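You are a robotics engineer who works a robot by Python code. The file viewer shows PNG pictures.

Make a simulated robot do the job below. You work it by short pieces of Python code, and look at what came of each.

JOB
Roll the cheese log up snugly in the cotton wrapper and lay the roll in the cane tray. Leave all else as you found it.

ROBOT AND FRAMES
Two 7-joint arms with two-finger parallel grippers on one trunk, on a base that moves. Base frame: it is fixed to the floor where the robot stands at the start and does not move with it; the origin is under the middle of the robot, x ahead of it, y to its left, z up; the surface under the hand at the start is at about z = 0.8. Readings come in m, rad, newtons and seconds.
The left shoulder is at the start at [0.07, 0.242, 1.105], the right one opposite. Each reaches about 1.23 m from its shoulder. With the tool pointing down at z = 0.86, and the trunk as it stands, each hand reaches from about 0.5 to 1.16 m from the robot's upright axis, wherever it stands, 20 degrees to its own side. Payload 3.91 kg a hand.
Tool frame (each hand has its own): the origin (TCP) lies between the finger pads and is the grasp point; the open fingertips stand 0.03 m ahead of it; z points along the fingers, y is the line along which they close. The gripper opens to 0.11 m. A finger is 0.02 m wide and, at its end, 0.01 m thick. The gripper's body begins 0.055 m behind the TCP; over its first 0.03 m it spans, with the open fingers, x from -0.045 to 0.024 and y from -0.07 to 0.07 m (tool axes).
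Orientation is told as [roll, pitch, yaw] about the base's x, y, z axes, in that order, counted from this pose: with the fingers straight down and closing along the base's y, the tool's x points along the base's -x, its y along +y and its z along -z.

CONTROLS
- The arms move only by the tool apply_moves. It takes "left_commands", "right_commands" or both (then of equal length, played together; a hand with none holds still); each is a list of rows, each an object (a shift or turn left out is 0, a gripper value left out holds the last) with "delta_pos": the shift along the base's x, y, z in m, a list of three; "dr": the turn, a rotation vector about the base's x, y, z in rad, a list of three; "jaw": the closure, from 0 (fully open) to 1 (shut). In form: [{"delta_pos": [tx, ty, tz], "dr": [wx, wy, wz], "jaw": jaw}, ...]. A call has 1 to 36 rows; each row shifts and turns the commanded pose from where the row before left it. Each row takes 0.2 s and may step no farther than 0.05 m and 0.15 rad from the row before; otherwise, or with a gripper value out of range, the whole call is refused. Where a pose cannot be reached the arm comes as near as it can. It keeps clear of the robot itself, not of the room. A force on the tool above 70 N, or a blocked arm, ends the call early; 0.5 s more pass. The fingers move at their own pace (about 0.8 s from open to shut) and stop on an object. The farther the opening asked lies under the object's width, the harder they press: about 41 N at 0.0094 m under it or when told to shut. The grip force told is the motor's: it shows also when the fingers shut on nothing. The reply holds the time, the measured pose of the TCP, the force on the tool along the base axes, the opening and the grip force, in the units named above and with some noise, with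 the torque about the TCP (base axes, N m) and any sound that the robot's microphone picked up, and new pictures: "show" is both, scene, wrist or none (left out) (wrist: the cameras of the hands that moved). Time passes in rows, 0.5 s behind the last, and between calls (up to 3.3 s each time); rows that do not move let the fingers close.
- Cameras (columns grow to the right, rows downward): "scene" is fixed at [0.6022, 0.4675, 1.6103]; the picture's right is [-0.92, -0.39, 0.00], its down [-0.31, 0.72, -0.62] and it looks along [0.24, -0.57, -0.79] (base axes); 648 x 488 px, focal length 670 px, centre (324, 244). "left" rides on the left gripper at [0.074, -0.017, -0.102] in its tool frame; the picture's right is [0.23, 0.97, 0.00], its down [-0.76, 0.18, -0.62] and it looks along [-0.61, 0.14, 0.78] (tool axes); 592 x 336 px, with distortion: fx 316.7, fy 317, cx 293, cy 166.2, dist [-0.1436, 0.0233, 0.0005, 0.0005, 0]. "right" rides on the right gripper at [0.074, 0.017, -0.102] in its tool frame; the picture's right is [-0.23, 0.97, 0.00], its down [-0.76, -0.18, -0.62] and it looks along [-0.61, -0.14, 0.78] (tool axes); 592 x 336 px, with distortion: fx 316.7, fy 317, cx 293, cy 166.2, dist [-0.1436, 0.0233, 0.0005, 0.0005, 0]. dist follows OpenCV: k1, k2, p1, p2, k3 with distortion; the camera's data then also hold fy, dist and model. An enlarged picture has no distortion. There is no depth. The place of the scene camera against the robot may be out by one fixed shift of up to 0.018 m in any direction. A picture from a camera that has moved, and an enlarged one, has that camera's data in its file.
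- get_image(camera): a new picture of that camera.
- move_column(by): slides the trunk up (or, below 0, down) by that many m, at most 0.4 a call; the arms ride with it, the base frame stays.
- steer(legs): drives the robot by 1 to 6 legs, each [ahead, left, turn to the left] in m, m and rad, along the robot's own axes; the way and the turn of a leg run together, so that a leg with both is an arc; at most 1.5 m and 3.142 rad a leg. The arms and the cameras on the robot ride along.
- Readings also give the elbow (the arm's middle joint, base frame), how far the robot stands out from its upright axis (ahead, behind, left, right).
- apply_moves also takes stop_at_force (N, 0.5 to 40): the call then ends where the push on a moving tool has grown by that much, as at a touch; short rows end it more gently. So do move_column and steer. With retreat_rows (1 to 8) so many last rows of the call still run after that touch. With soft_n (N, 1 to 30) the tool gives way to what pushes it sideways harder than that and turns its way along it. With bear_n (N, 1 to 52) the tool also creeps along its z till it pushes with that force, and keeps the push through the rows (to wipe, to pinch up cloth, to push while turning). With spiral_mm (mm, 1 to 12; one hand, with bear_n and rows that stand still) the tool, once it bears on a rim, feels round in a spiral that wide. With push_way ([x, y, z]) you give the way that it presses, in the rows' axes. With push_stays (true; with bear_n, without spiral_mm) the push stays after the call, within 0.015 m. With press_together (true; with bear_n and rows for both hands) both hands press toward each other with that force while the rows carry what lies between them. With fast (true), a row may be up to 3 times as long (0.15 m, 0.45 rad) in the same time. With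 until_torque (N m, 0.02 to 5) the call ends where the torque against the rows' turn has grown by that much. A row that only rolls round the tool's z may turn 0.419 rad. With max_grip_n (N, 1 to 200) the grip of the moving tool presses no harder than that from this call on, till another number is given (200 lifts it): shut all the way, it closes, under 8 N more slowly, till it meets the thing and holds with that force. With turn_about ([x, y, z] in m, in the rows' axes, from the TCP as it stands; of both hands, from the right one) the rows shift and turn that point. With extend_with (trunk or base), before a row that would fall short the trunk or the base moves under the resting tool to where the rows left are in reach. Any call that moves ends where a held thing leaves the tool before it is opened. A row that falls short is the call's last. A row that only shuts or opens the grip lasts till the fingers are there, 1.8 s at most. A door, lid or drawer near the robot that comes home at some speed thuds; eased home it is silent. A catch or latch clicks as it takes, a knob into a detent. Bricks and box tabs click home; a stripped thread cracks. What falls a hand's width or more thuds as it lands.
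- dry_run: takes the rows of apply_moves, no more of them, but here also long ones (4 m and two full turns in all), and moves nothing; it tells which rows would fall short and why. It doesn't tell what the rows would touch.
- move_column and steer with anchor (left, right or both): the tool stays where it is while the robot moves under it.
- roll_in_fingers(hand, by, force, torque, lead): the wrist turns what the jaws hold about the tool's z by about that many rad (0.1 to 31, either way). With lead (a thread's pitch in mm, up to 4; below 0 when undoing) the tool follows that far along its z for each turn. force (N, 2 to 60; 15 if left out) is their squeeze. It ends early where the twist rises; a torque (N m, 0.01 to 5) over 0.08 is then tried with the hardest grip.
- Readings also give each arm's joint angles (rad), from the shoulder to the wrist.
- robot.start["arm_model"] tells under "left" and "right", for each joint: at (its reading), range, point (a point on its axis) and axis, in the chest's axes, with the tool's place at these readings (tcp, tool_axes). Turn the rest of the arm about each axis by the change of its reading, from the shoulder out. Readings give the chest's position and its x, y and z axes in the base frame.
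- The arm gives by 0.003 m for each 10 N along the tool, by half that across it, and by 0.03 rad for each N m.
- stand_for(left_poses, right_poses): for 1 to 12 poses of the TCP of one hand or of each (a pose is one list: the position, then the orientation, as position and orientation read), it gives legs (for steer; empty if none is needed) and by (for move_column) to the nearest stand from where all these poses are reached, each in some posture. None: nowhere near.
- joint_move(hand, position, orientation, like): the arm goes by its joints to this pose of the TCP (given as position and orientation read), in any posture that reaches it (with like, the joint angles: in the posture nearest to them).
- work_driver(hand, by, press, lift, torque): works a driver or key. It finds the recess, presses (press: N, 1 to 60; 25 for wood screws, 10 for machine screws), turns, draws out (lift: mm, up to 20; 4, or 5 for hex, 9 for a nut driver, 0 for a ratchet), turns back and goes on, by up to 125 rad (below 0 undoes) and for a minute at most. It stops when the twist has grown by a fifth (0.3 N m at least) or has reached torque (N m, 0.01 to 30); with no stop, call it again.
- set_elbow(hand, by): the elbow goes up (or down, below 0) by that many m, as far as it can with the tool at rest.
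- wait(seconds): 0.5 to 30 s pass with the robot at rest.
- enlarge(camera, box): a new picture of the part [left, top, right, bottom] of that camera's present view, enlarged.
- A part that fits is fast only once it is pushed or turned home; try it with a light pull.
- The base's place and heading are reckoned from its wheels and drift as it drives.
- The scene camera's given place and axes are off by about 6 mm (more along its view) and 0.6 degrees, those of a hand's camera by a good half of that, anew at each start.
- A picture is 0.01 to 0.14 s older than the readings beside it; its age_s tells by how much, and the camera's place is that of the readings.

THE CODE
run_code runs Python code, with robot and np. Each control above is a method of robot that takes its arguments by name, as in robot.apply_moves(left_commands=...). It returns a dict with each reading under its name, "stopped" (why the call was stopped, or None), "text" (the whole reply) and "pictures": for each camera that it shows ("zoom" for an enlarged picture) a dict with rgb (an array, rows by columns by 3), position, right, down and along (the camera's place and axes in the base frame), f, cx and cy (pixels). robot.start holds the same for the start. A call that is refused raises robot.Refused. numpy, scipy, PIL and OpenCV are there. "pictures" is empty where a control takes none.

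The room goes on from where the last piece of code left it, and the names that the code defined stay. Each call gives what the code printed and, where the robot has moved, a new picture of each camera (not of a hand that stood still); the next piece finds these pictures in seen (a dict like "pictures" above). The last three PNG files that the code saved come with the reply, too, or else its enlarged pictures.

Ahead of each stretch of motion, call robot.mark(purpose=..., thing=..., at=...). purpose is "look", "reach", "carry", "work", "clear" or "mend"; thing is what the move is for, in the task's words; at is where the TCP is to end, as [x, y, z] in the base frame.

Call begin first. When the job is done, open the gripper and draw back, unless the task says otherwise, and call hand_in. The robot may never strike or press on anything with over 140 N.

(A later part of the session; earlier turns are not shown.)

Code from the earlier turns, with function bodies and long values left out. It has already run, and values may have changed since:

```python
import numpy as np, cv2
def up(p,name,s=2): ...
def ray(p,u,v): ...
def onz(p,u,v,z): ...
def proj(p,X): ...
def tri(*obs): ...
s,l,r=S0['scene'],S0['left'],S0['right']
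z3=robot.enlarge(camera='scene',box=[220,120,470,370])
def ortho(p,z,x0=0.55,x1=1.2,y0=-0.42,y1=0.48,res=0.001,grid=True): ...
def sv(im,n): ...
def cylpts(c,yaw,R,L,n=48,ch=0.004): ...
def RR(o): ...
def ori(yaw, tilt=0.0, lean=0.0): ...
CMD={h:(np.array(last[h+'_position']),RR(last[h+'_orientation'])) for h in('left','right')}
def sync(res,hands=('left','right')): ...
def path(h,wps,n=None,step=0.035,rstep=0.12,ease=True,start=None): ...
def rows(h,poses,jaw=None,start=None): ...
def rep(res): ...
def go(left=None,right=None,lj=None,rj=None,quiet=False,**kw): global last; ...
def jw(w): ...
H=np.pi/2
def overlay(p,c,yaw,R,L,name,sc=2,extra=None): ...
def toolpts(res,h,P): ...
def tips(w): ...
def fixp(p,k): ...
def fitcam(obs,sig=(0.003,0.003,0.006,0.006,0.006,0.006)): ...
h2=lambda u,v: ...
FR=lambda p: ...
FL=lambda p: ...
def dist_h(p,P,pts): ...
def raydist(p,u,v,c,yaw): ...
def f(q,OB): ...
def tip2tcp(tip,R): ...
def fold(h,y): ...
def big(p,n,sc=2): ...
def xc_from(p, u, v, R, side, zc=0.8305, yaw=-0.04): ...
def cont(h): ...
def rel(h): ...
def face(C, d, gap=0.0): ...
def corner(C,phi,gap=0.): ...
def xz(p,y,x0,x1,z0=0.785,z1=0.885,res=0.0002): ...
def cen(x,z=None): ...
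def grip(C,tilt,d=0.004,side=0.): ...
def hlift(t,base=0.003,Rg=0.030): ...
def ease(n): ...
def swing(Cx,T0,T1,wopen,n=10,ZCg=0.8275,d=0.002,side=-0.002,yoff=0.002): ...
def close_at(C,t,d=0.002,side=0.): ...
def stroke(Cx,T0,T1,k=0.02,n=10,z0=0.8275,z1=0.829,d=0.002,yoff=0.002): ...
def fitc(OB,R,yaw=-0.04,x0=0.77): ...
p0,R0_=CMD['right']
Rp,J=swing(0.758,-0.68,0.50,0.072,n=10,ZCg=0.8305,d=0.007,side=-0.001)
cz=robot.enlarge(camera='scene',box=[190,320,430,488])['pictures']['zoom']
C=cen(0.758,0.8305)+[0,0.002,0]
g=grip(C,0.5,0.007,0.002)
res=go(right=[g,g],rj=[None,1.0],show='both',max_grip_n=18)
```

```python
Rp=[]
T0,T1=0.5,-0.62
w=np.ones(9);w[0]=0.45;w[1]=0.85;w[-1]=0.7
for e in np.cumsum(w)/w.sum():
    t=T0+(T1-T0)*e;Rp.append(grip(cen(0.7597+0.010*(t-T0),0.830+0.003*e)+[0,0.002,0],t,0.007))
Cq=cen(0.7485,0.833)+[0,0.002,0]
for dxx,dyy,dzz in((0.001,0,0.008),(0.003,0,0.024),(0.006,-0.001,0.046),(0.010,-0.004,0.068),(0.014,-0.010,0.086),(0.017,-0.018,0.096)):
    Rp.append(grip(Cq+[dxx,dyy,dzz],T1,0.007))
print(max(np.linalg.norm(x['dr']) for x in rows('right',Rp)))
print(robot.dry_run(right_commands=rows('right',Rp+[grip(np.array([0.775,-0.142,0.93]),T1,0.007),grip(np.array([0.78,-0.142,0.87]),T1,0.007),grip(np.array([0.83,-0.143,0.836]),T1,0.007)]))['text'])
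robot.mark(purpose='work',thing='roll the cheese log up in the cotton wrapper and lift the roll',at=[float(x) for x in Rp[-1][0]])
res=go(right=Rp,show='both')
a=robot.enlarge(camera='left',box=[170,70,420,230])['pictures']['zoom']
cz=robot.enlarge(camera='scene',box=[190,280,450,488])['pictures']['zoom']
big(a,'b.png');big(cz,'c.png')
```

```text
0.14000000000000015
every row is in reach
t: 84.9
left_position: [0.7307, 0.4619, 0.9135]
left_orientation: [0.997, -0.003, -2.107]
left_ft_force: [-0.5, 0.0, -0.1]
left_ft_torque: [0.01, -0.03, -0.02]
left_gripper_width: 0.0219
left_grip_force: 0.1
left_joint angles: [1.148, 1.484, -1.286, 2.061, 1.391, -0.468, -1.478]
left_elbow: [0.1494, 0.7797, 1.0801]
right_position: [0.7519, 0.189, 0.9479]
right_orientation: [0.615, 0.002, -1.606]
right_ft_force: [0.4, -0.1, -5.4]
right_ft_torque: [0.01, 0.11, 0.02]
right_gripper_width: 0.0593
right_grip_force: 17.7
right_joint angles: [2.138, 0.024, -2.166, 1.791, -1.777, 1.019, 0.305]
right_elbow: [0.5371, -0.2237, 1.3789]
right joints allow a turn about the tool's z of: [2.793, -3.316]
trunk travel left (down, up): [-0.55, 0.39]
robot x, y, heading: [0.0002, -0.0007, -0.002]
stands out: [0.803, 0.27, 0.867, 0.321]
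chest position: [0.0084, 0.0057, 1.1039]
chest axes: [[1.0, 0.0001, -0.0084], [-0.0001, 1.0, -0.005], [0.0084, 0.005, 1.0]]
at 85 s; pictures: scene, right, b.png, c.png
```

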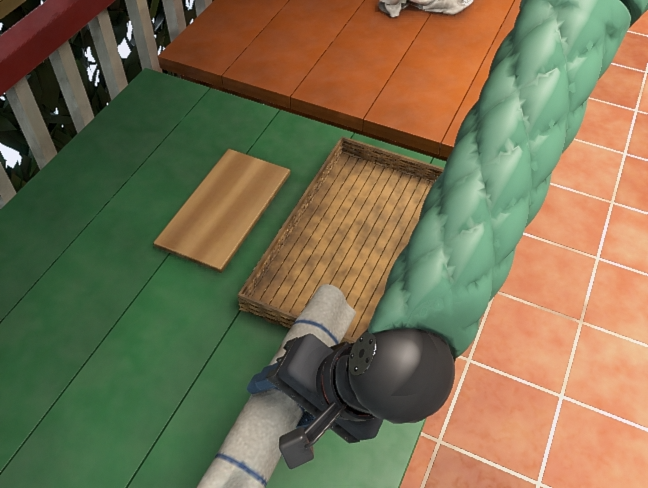

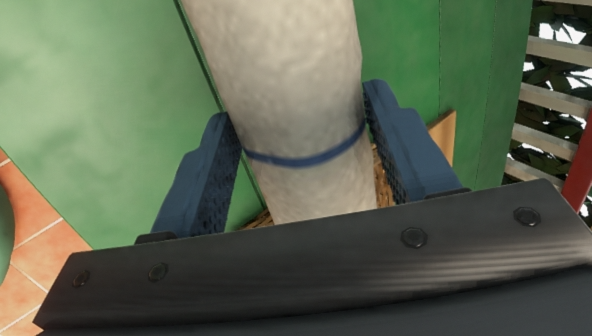

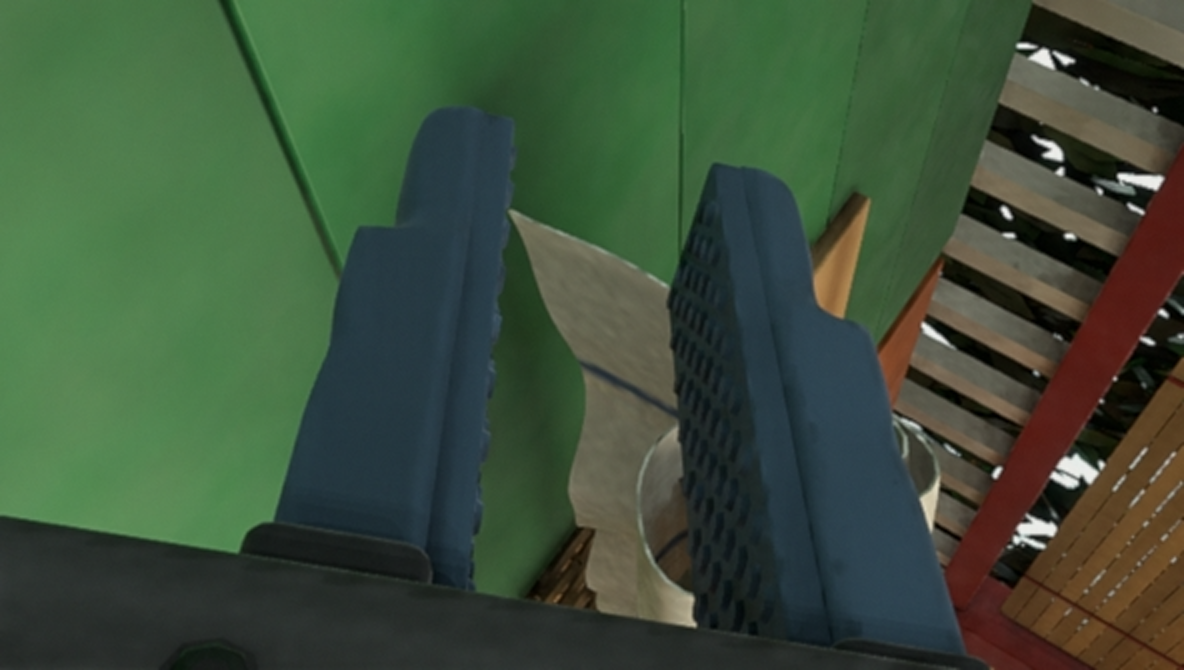

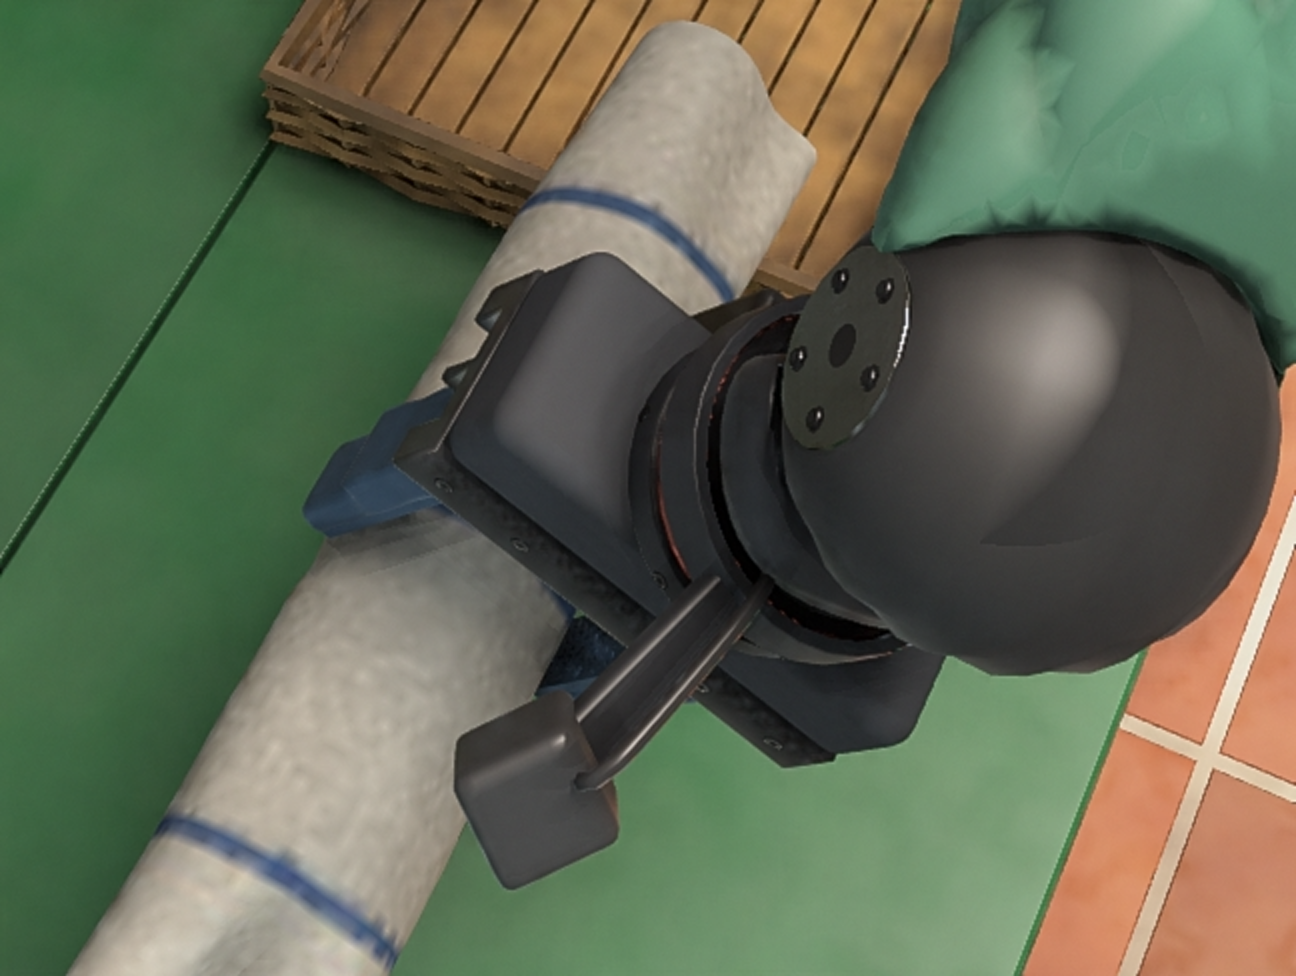

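```python
def ony(p,u,v,y):
    o,d=ray(p,u,v);return o+d*(y-o[1])/d[1]
p,Rc=CMD['right'];Cn=p+0.023*Rc.apply([0,0,-1]);print('centre',Cn)
print('corner',ony(FL(a),*h2(510,210),0.34),'stripe',ony(FL(a),*h2(582,362),0.28),'mid',ony(FL(a),*h2(575,520),0.19))
print('right end',onz(cz,*h2(690,22),Cn[2]+0.02),onz(cz,*h2(815,155),Cn[2]-0.005))
print('stripes',onz(cz,*h2(600,198),Cn[2]+0.027),onz(cz,*h2(260,850),Cn[2]+0.027))
zt_=z3['pictures']['zoom']
print('tray floor corners',[onz(zt_,u,v,0.806) for u,v in((318,66),(503,120))])
print('inner rim',[onz(zt_,u,v,0.836) for u,v in((322,40),(527,104),(368,437),(124,339))])
```

```text
centre [0.7655 0.1865 0.929 ]
corner [0.801  0.34   0.8322] stripe [0.8018 0.28   0.8459] mid [0.7886 0.19   0.8443]
right end [0.7766 0.042  0.949 ] [0.7375 0.0517 0.924 ]
stripes [0.7748 0.1029 0.956 ] [0.7761 0.2779 0.956 ]
tray floor corners [array([ 0.8985, -0.3092,  0.806 ]), array([ 0.7302, -0.31  ,  0.806 ])]
inner rim [array([ 0.8962, -0.3111,  0.836 ]), array([ 0.7126, -0.3061,  0.836 ]), array([0.7226, 0.037 , 0.836 ]), array([0.9106, 0.0304, 0.836 ])]
at 85 s; pictures: none, as the robot has not moved
```

```python
T1=-0.62
wp=[grip(np.array(c_),T1,0.007) for c_ in((0.768,0.16,0.953),(0.765,0.05,0.958),(0.757,-0.09,0.952),(0.752,-0.135,0.93),(0.750,-0.140,0.905))]
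Rp=path('right',wp,step=0.03)
robot.mark(purpose='carry',thing='roll to the cane tray',at=[0.816,-0.143,0.856])
res=go(right=Rp,show='both')
cz=robot.enlarge(camera='scene',box=[230,120,480,370])['pictures']['zoom']
big(cz,'c.png')
```

```text
t: 89.1
left_position: [0.7306, 0.4612, 0.9148]
left_orientation: [0.997, -0.003, -2.107]
left_ft_force: [0.1, 0.5, -0.4]
left_ft_torque: [0.01, 0.02, 0.0]
left_gripper_width: 0.0219
left_grip_force: 0.1
left_joint angles: [1.145, 1.485, -1.288, 2.058, 1.401, -0.463, -1.491]
left_elbow: [0.1484, 0.7782, 1.0787]
right_position: [0.7341, -0.1393, 0.9262]
right_orientation: [0.619, -0.004, -1.613]
right_ft_force: [1.3, 0.3, -4.2]
right_ft_torque: [0.02, 0.07, 0.01]
right_gripper_width: 0.0593
right_grip_force: 18.1
right_joint angles: [2.051, 0.703, -2.175, 2.162, -2.101, 1.108, 0.093]
right_elbow: [0.4626, -0.5707, 1.2853]
right joints allow a turn about the tool's z of: [3.142, -3.316]
trunk travel left (down, up): [-0.55, 0.39]
robot x, y, heading: [0.0002, -0.0007, -0.002]
stands out: [0.784, 0.27, 0.864, 0.661]
chest position: [0.008, 0.0025, 1.1029]
chest axes: [[1.0, -0.0002, -0.008], [0.0002, 1.0, -0.0024], [0.008, 0.0024, 1.0]]
at 90 s; pictures: scene, right, c.png
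```

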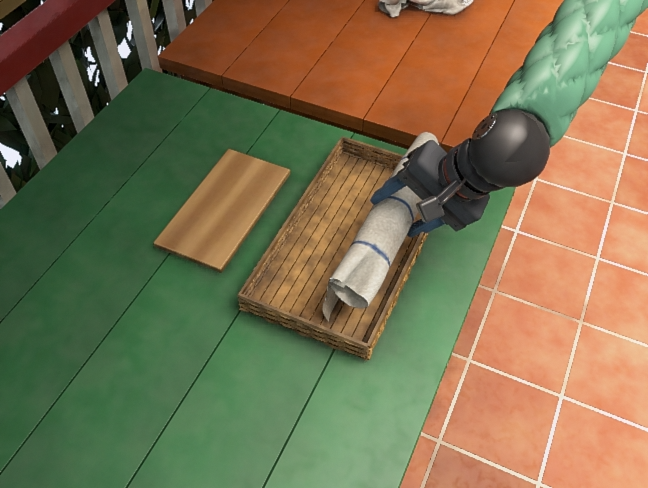

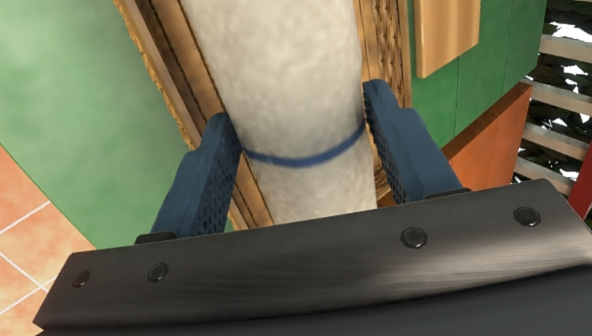

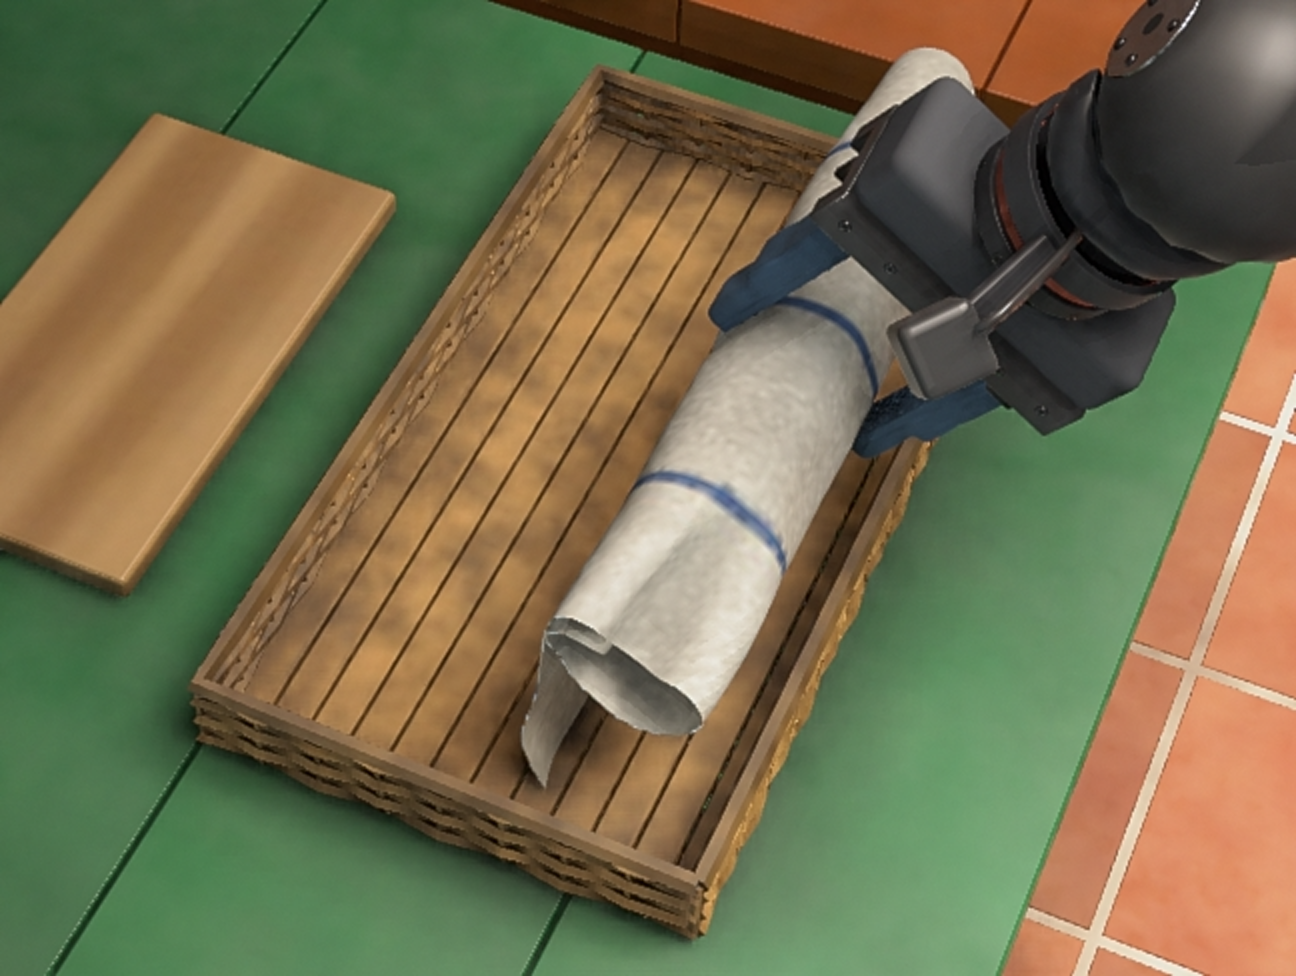

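```python
print('left end',onz(cz,*h2(565,620),0.925),onz(cz,*h2(700,715),0.895),'corner',onz(cz,*h2(545,787),0.808),'right end',onz(cz,*h2(928,48),0.925))
cs=[(0.756,0.900),(0.768,0.893),(0.781,0.886),(0.794,0.878),(0.806,0.868),(0.816,0.858),(0.823,0.850),(0.827,0.845)]
Rp=[grip(np.array([x,-0.140-0.037*(x-0.75),z]),T1,0.007) for x,z in cs]
res=go(right=Rp,quiet=True);rep(res)
Rp=[grip(np.array([0.828+0.0005*i,-0.143,0.842-0.003*i]),T1,0.007) for i in range(5)]
res=go(right=Rp,stop_at_force=3.5,show='both')
cz=robot.enlarge(camera='scene',box=[230,120,480,370])['pictures']['zoom']
big(cz,'c.png')
```

```text
left end [0.7809 0.016  0.925 ] [0.7338 0.014  0.895 ] corner [0.79   0.0092 0.808 ] right end [ 0.7554 -0.2869  0.925 ]
t 91.6 stopped None
left [0.7307, 0.4611, 0.9149] [0.997, -0.003, -2.107] F [0.4, 0.1, 0.9] T [-0.01, 0.0, 0.0] w 0.0219 g 0.1 q [1.147, 1.487, -1.288, 2.059, 1.401, -0.463, -1.489]
right [0.8121, -0.1423, 0.8637] [0.619, -0.001, -1.612] F [0.0, 0.2, -4.3] T [-0.01, 0.04, 0.02] w 0.0593 g 17.6 q [1.939, 0.646, -2.196, 1.974, -2.155, 1.005, 0.042]
t: 92.8
left_position: [0.7309, 0.4611, 0.9146]
left_orientation: [0.997, -0.003, -2.107]
left_ft_force: [-0.6, -0.1, -0.8]
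left_ft_torque: [-0.02, 0.01, 0.02]
left_gripper_width: 0.0219
left_grip_force: 0.0
left_joint angles: [1.147, 1.485, -1.288, 2.058, 1.401, -0.463, -1.489]
left_elbow: [0.1466, 0.7758, 1.0814]
right_position: [0.8142, -0.1426, 0.8602]
right_orientation: [0.619, -0.002, -1.612]
right_ft_force: [-0.5, 1.3, -2.5]
right_ft_torque: [0.01, 0.04, 0.0]
right_gripper_width: 0.0593
right_grip_force: 17.8
right_joint angles: [1.932, 0.646, -2.194, 1.967, -2.161, 1.004, 0.042]
right_elbow: [0.4982, -0.5421, 1.2445]
right joints allow a turn about the tool's z of: [3.84, -3.142]
trunk travel left (down, up): [-0.55, 0.39]
robot x, y, heading: [0.0002, -0.0007, -0.002]
stands out: [0.864, 0.27, 0.864, 0.636]
chest position: [0.0083, 0.0025, 1.1024]
chest axes: [[1.0, 0.0, -0.0083], [0.0, 1.0, -0.0025], [0.0083, 0.0025, 1.0]]
stopped in row 4 (right hand): the force on the tool changed by as much as was asked; the commanded pose now lies on the row's line, as far along as the tool got
at 93 s; pictures: scene, right, c.png
```

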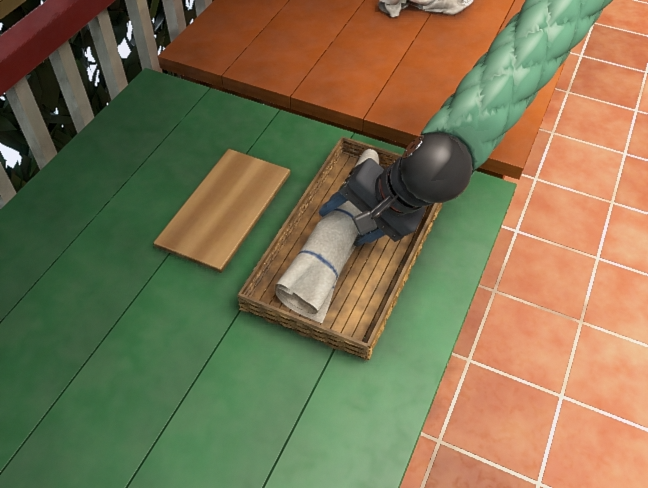

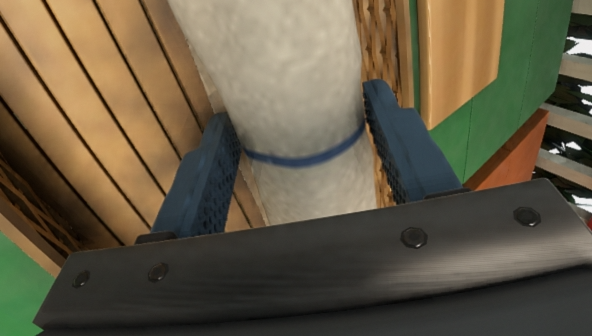

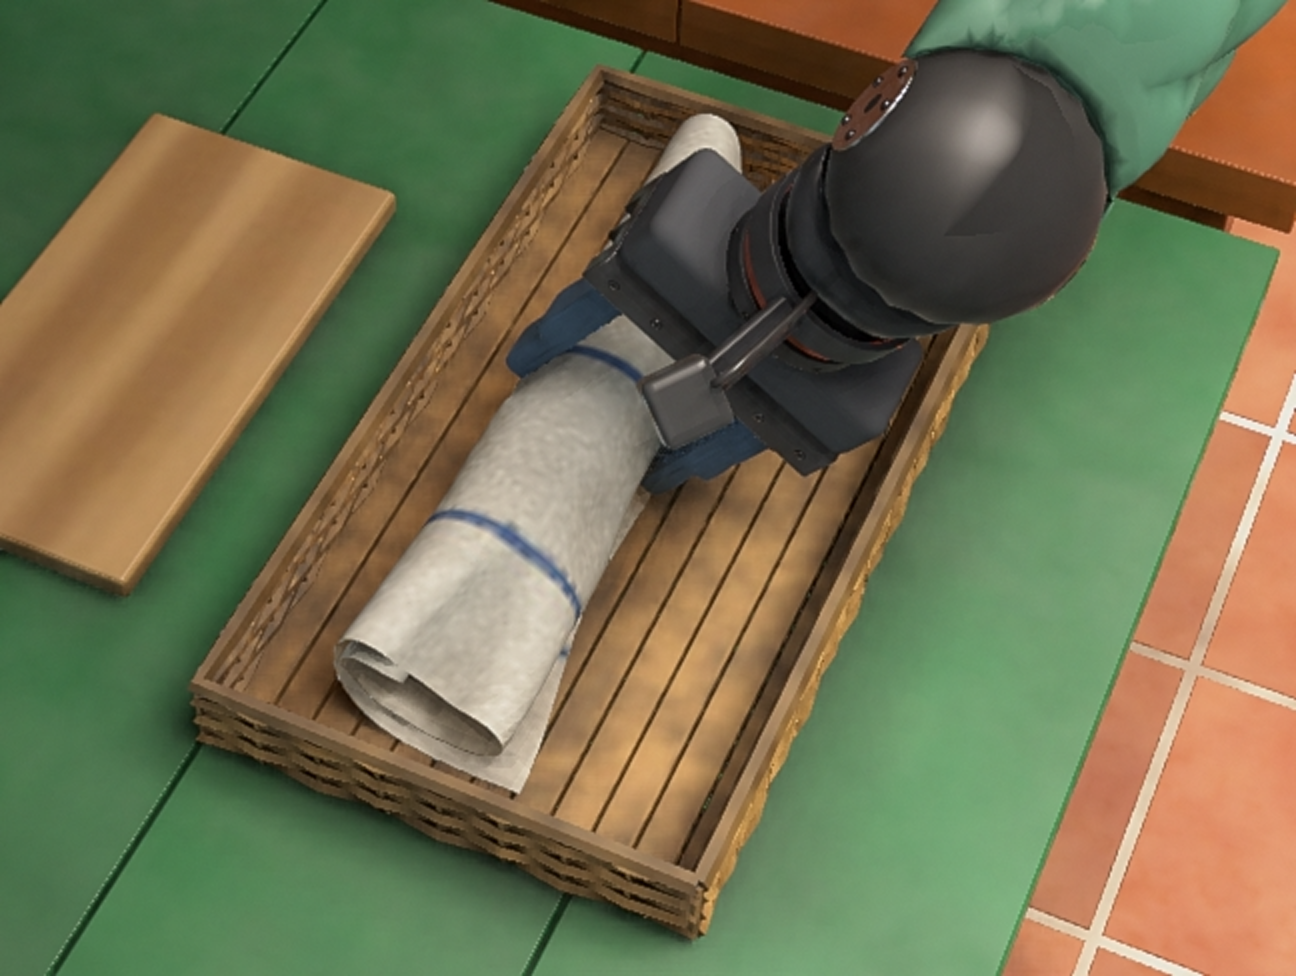

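```python
p0,R0_=CMD['right'];z=R0_.apply([0,0,-1]);p1=p0-[0,0,0.0015]
Rp=[(p1,R0_),(p1,R0_)]+[(p1-z*a_+[0,0,b_],R0_) for a_,b_ in((0.004,0.001),(0.013,0.003),(0.026,0.007),(0.038,0.012),(0.046,0.016))]
J=[None,jw(0.070),None,jw(0.08),jw(0.095),None,None]
robot.mark(purpose='clear',thing='roll in the cane tray',at=[float(x) for x in Rp[-1][0]])
res=go(right=Rp,rj=J,show='both')
cz=robot.enlarge(camera='scene',box=[230,120,480,370])['pictures']['zoom']
big(cz,'c.png');rA=res['pictures']['right'];czA=cz
```

```text
t: 95.0
left_position: [0.7308, 0.4612, 0.9148]
left_orientation: [0.997, -0.003, -2.107]
left_ft_force: [0.2, -0.1, -0.2]
left_ft_torque: [0.01, -0.01, -0.04]
left_gripper_width: 0.0219
left_grip_force: 0.1
left_joint angles: [1.147, 1.485, -1.288, 2.058, 1.401, -0.463, -1.489]
left_elbow: [0.1466, 0.7758, 1.0814]
right_position: [0.7876, -0.1409, 0.9117]
right_orientation: [0.613, 0.0, -1.613]
right_ft_force: [0.1, -0.6, -0.7]
right_ft_torque: [-0.02, -0.01, 0.01]
right_gripper_width: 0.0954
right_grip_force: 0.0
right_joint angles: [2.009, 0.674, -2.175, 2.039, -2.087, 1.047, 0.021]
right_elbow: [0.479, -0.555, 1.2777]
right joints allow a turn about the tool's z of: [4.014, -3.142]
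trunk travel left (down, up): [-0.55, 0.39]
robot x, y, heading: [0.0002, -0.0007, -0.002]
stands out: [0.853, 0.27, 0.864, 0.648]
chest position: [0.0078, 0.0025, 1.1025]
chest axes: [[1.0, 0.0, -0.0079], [0.0, 1.0, -0.0024], [0.0079, 0.0024, 1.0]]
at 95 s; pictures: scene, right, c.png
```

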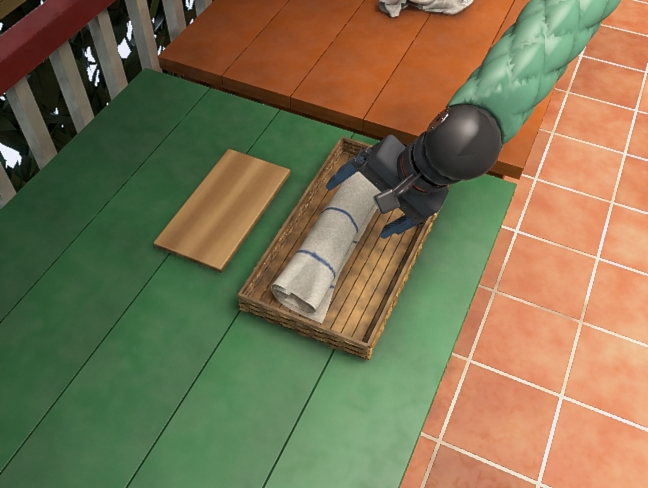

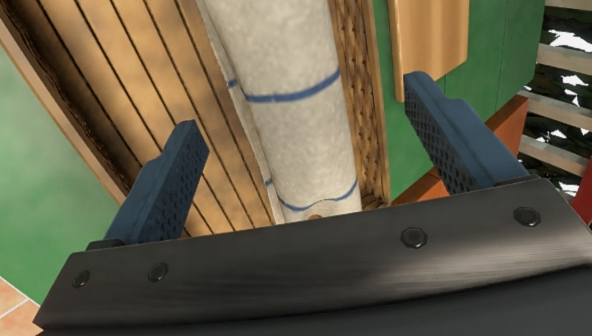

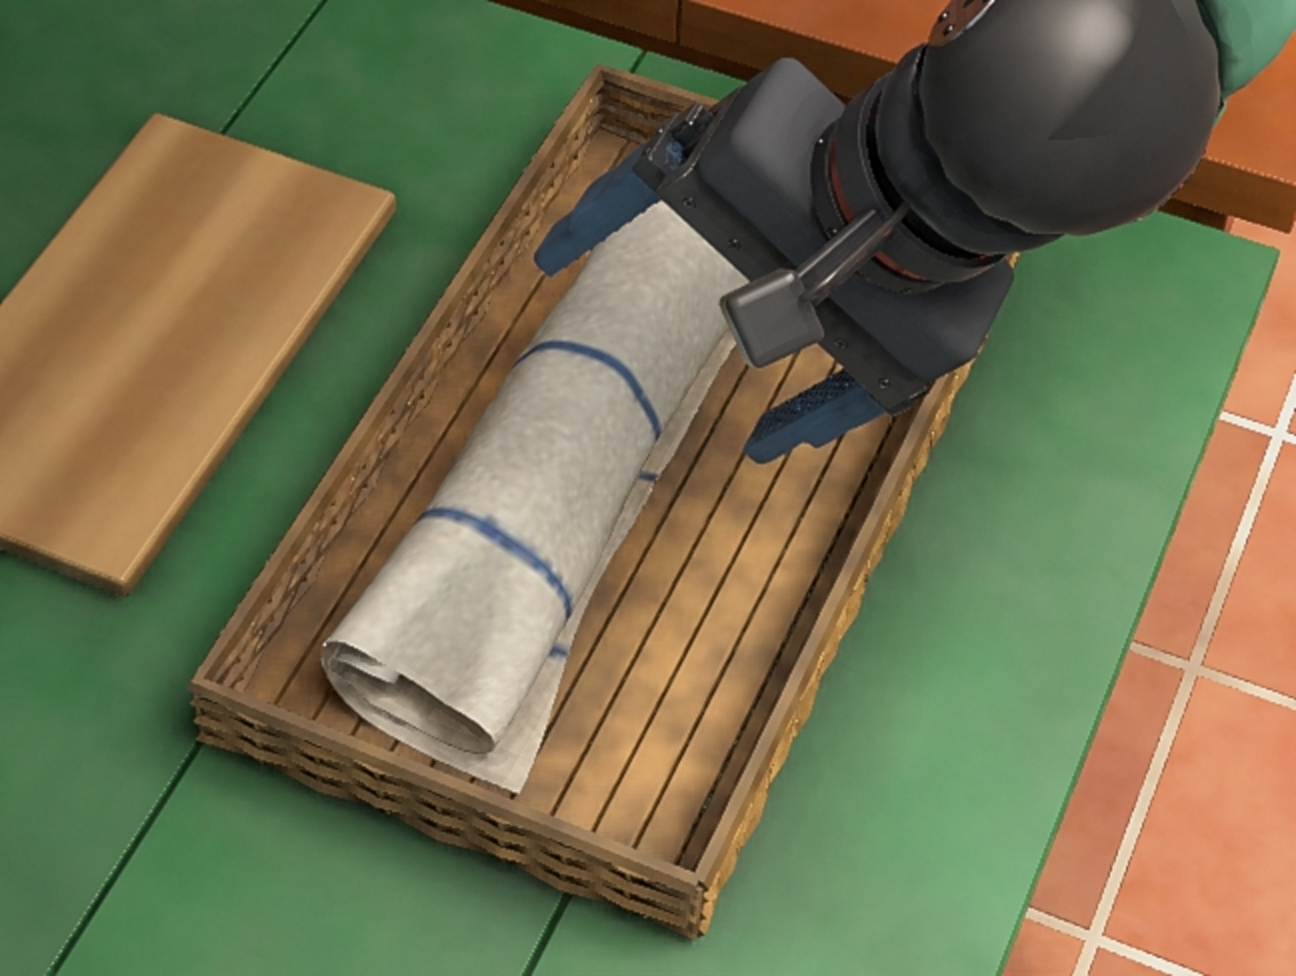

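```python
w_=robot.wait(seconds=4)
czB=robot.enlarge(camera='scene',box=[230,120,480,370])['pictures']['zoom']
b=robot.enlarge(camera='right',box=[220,120,400,235])['pictures']['zoom']
big(czB,'c.png');big(b,'b.png')
d=np.abs(czB['rgb'].astype(float)-czA['rgb'].astype(float)).mean(-1);sv(np.clip(d*4,0,255).astype(np.uint8),'a.png')
```

```text
at 99 s; pictures: scene, c.png, b.png, a.png
```

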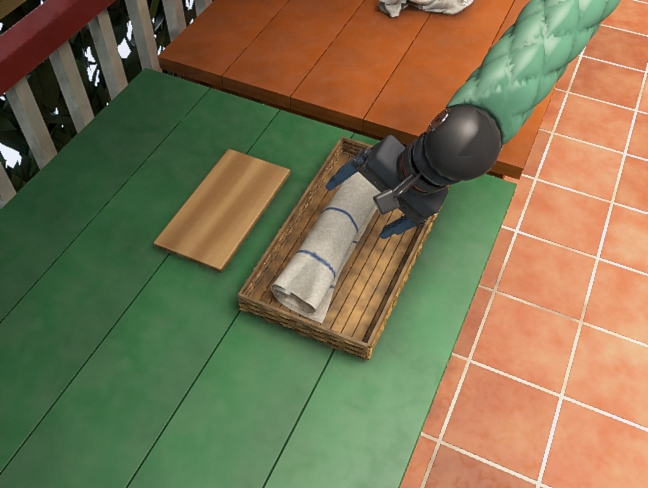

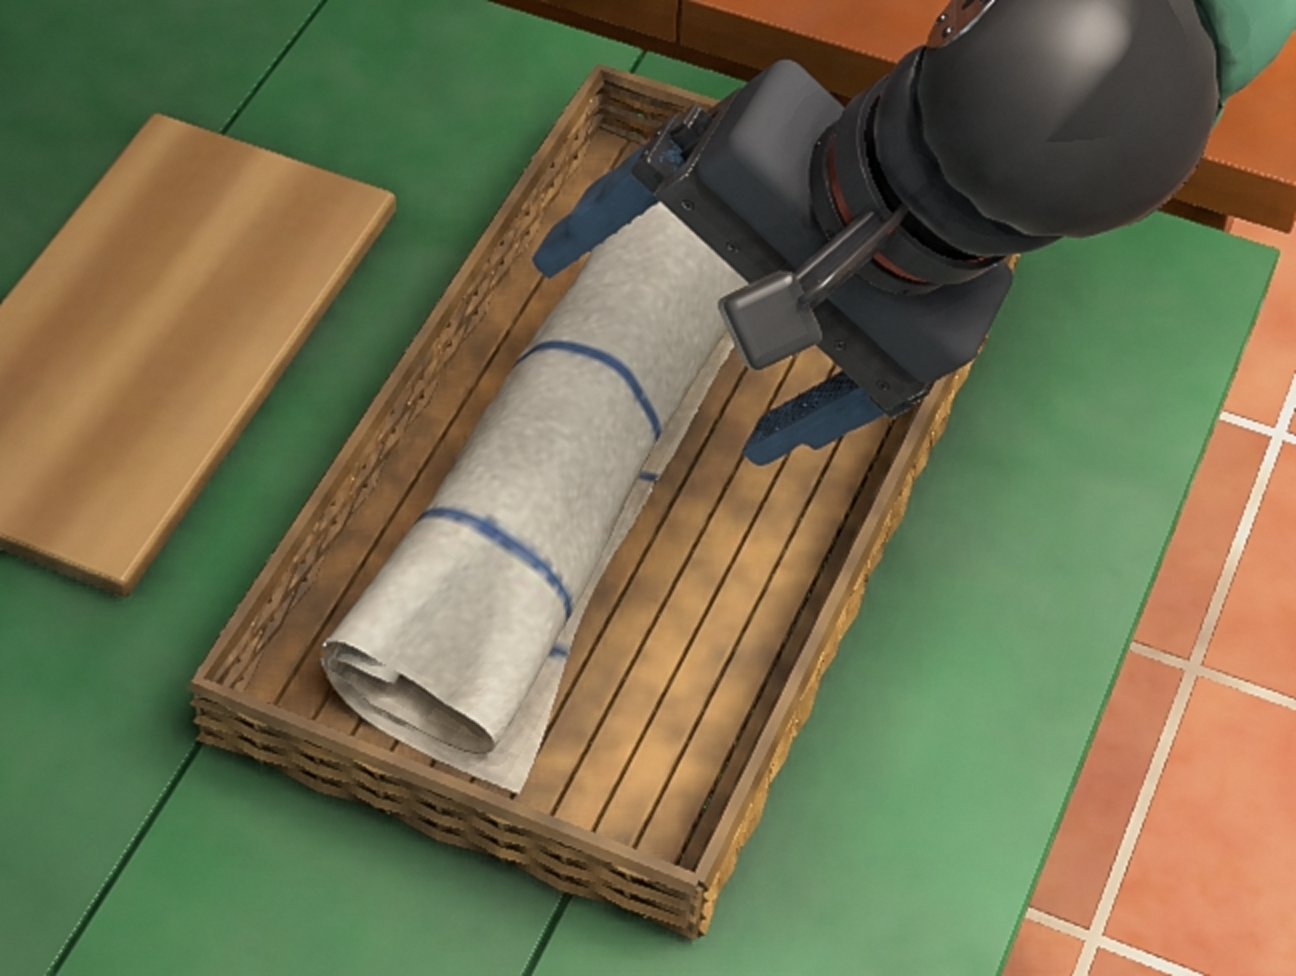

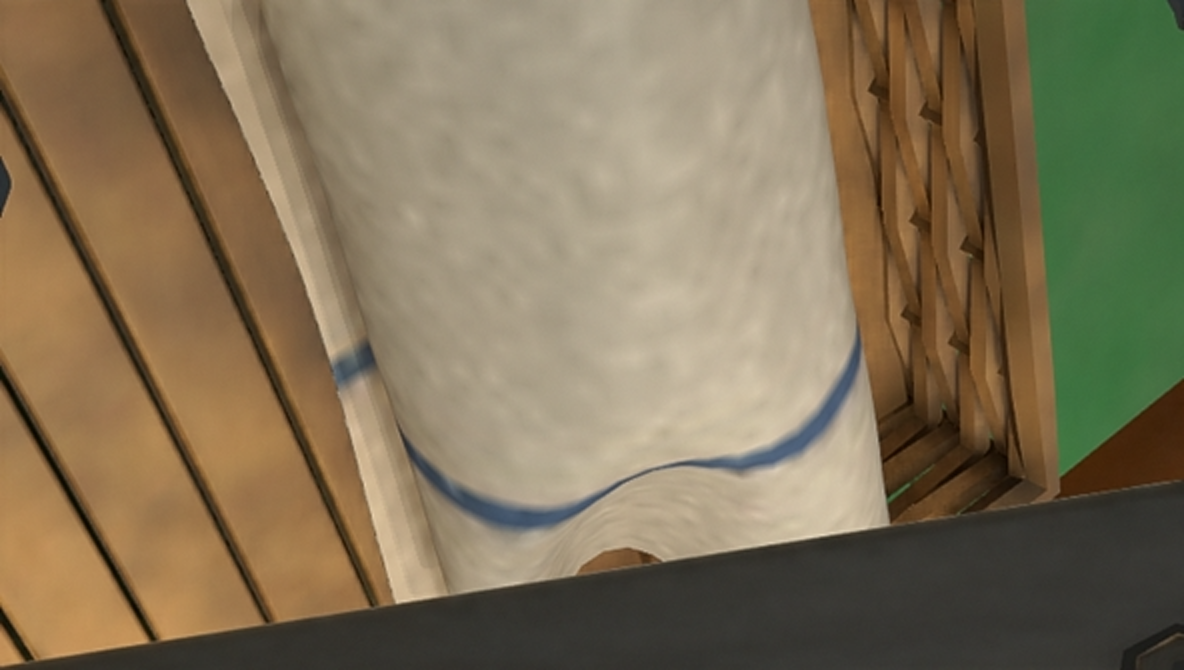

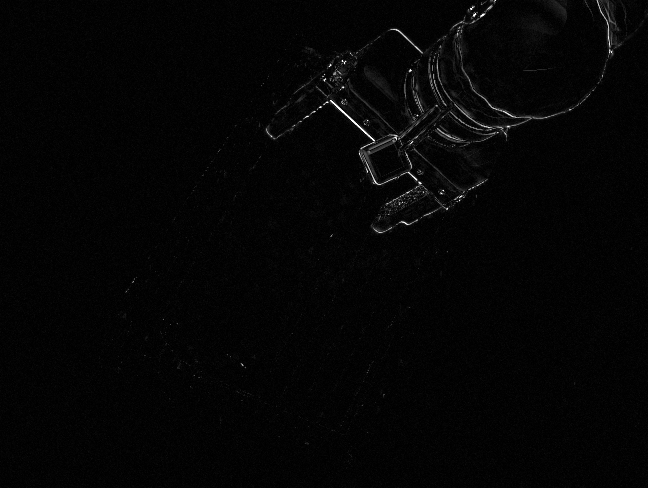

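```python
rB=robot.get_image(camera='right')['pictures']['right']
print('tail mid',tri((czB,*h2(657,478)),(FR(rB),229,84)))
print('tail',[onz(czB,*h2(u,v),0.811) for u,v in((657,478),(568,650),(520,793))],onz(FR(b),*h2(336,378),0.811))
def xc2(p,u,v,R,side,zc): return round(xc_from(p,u,v,R,side,zc=zc)+0.04*(-0.142-0.2),4)
print('scene far',[xc2(czB,*h2(u,v),0.031,-1,0.840) for u,v in((518,360),(420,520),(590,255))],'near',[xc2(czB,*h2(u,v),0.025,1,0.840) for u,v in((660,435),(572,612))])
print('wrist far',[xc2(FR(rB),u,v,0.031,-1,0.840) for u,v in((339,72),(358,180),(329,5))])
big(rB,'a.png')
```

```text
tail mid (array([ 0.8083, -0.149 ,  0.7937]), [0.0004, 0.0004])
tail [array([ 0.8035, -0.1358,  0.811 ]), array([ 0.8044, -0.047 ,  0.811 ]), array([0.7966, 0.0167, 0.811 ])] [ 0.7982 -0.2296  0.811 ]
scene far [0.8344, 0.8336, 0.8322] near [0.8285, 0.8242]
wrist far [0.8288, 0.8308, 0.8299]
at 99 s; pictures: a.png
```

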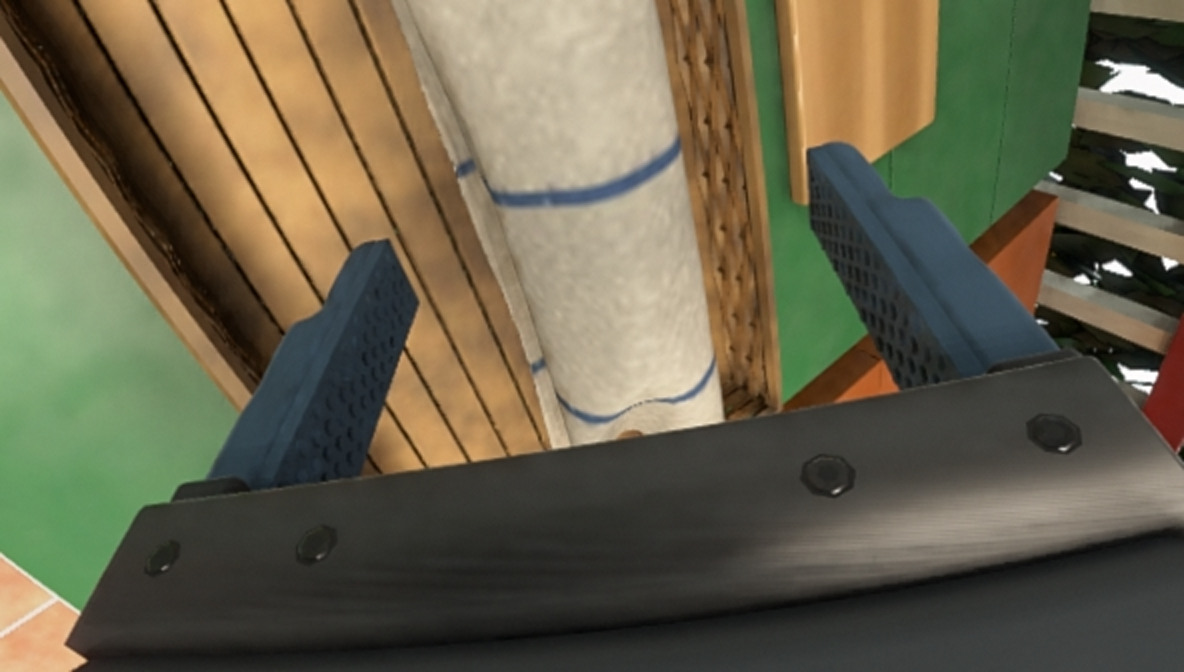

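```python
sync(res)
Rp=path('right',[((0.76,-0.155,0.97),ori(-H,-0.5)),((0.70,-0.25,1.04),ori(-H,-0.3))])
Lp=[CMD['left']]*len(Rp)
robot.mark(purpose='clear',thing='roll in the cane tray',at=[0.70,-0.25,1.04])
res=go(right=Rp,left=Lp,rj=0.0,lj=0.0,show='both',max_grip_n=200)
cz=robot.enlarge(camera='scene',box=[230,120,480,370])['pictures']['zoom']
big(cz,'c.png')
sF=res['pictures']['scene'];d=np.abs(sF['rgb'].astype(float)-s['rgb'].astype(float)).mean(-1);sv(np.clip(d*3,0,255).astype(np.uint8),'a.png')
```

```text
t: 100.9
left_position: [0.7302, 0.461, 0.9146]
left_orientation: [1.001, -0.003, -2.108]
left_ft_force: [-0.3, -0.2, -0.6]
left_ft_torque: [0.02, -0.01, 0.04]
left_gripper_width: 0.1101
left_grip_force: 0.1
left_joint angles: [1.141, 1.485, -1.288, 2.056, 1.403, -0.454, -1.494]
left_elbow: [0.1527, 0.778, 1.0793]
right_position: [0.6987, -0.2487, 1.0403]
right_orientation: [0.306, 0.003, -1.6]
right_ft_force: [-0.5, 0.5, -0.2]
right_ft_torque: [0.01, 0.01, -0.01]
right_gripper_width: 0.11
right_grip_force: 0.2
right_joint angles: [2.234, 0.935, -2.119, 2.115, -1.527, 1.246, -0.422]
right_elbow: [0.354, -0.6577, 1.303]
left joints allow a turn about the tool's z of: [1.396, -4.363]
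right joints allow a turn about the tool's z of: [3.491, -2.443]
trunk travel left (down, up): [-0.55, 0.39]
robot x, y, heading: [0.0002, -0.0007, -0.002]
stands out: [0.787, 0.27, 0.863, 0.75]
chest position: [0.0073, 0.0016, 1.1037]
chest axes: [[1.0, 0.0003, -0.0069], [-0.0003, 1.0, -0.0011], [0.0069, 0.0011, 1.0]]
at 101 s; pictures: scene, right, left, c.png, a.png
```

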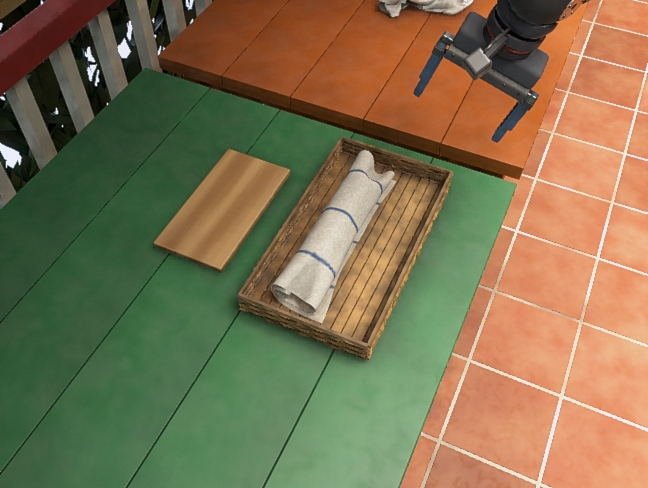

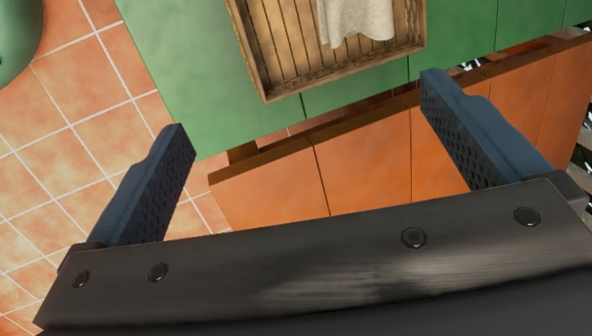

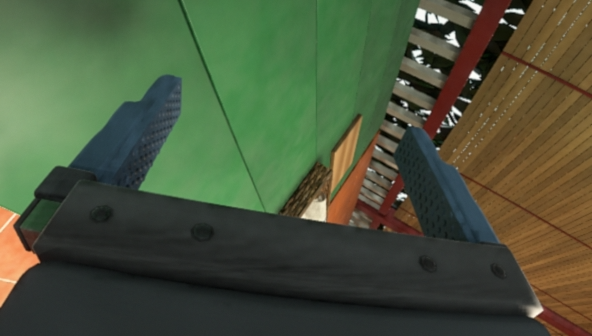

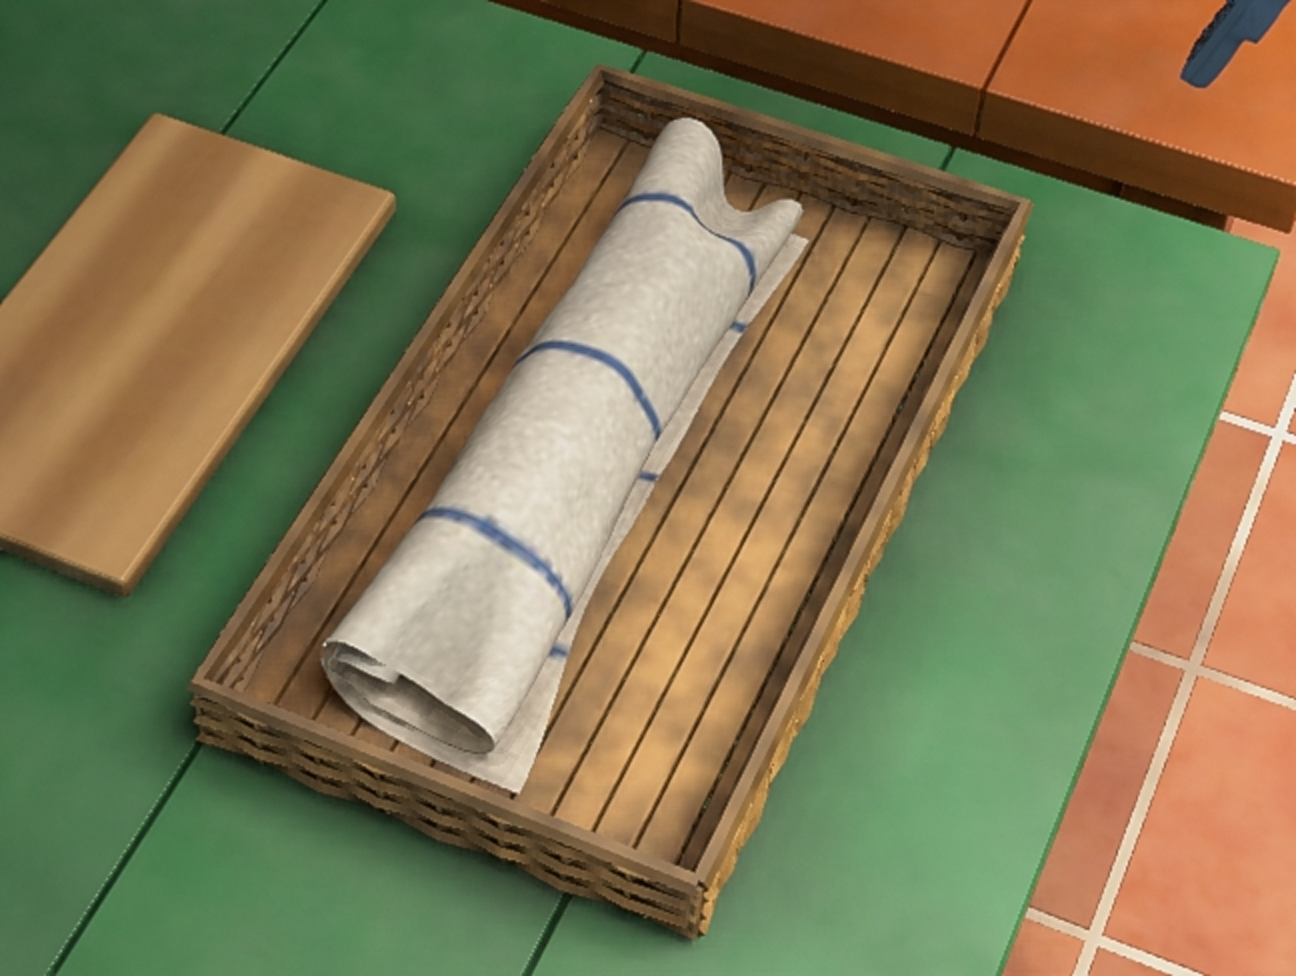

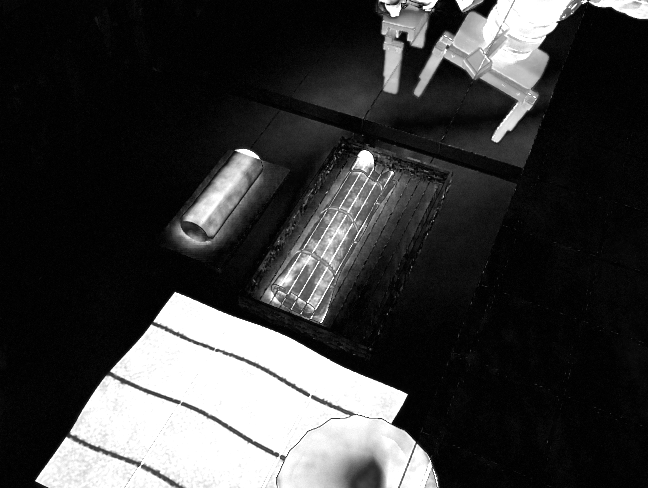

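Request:
hand_in()

```text
Handed in.
```

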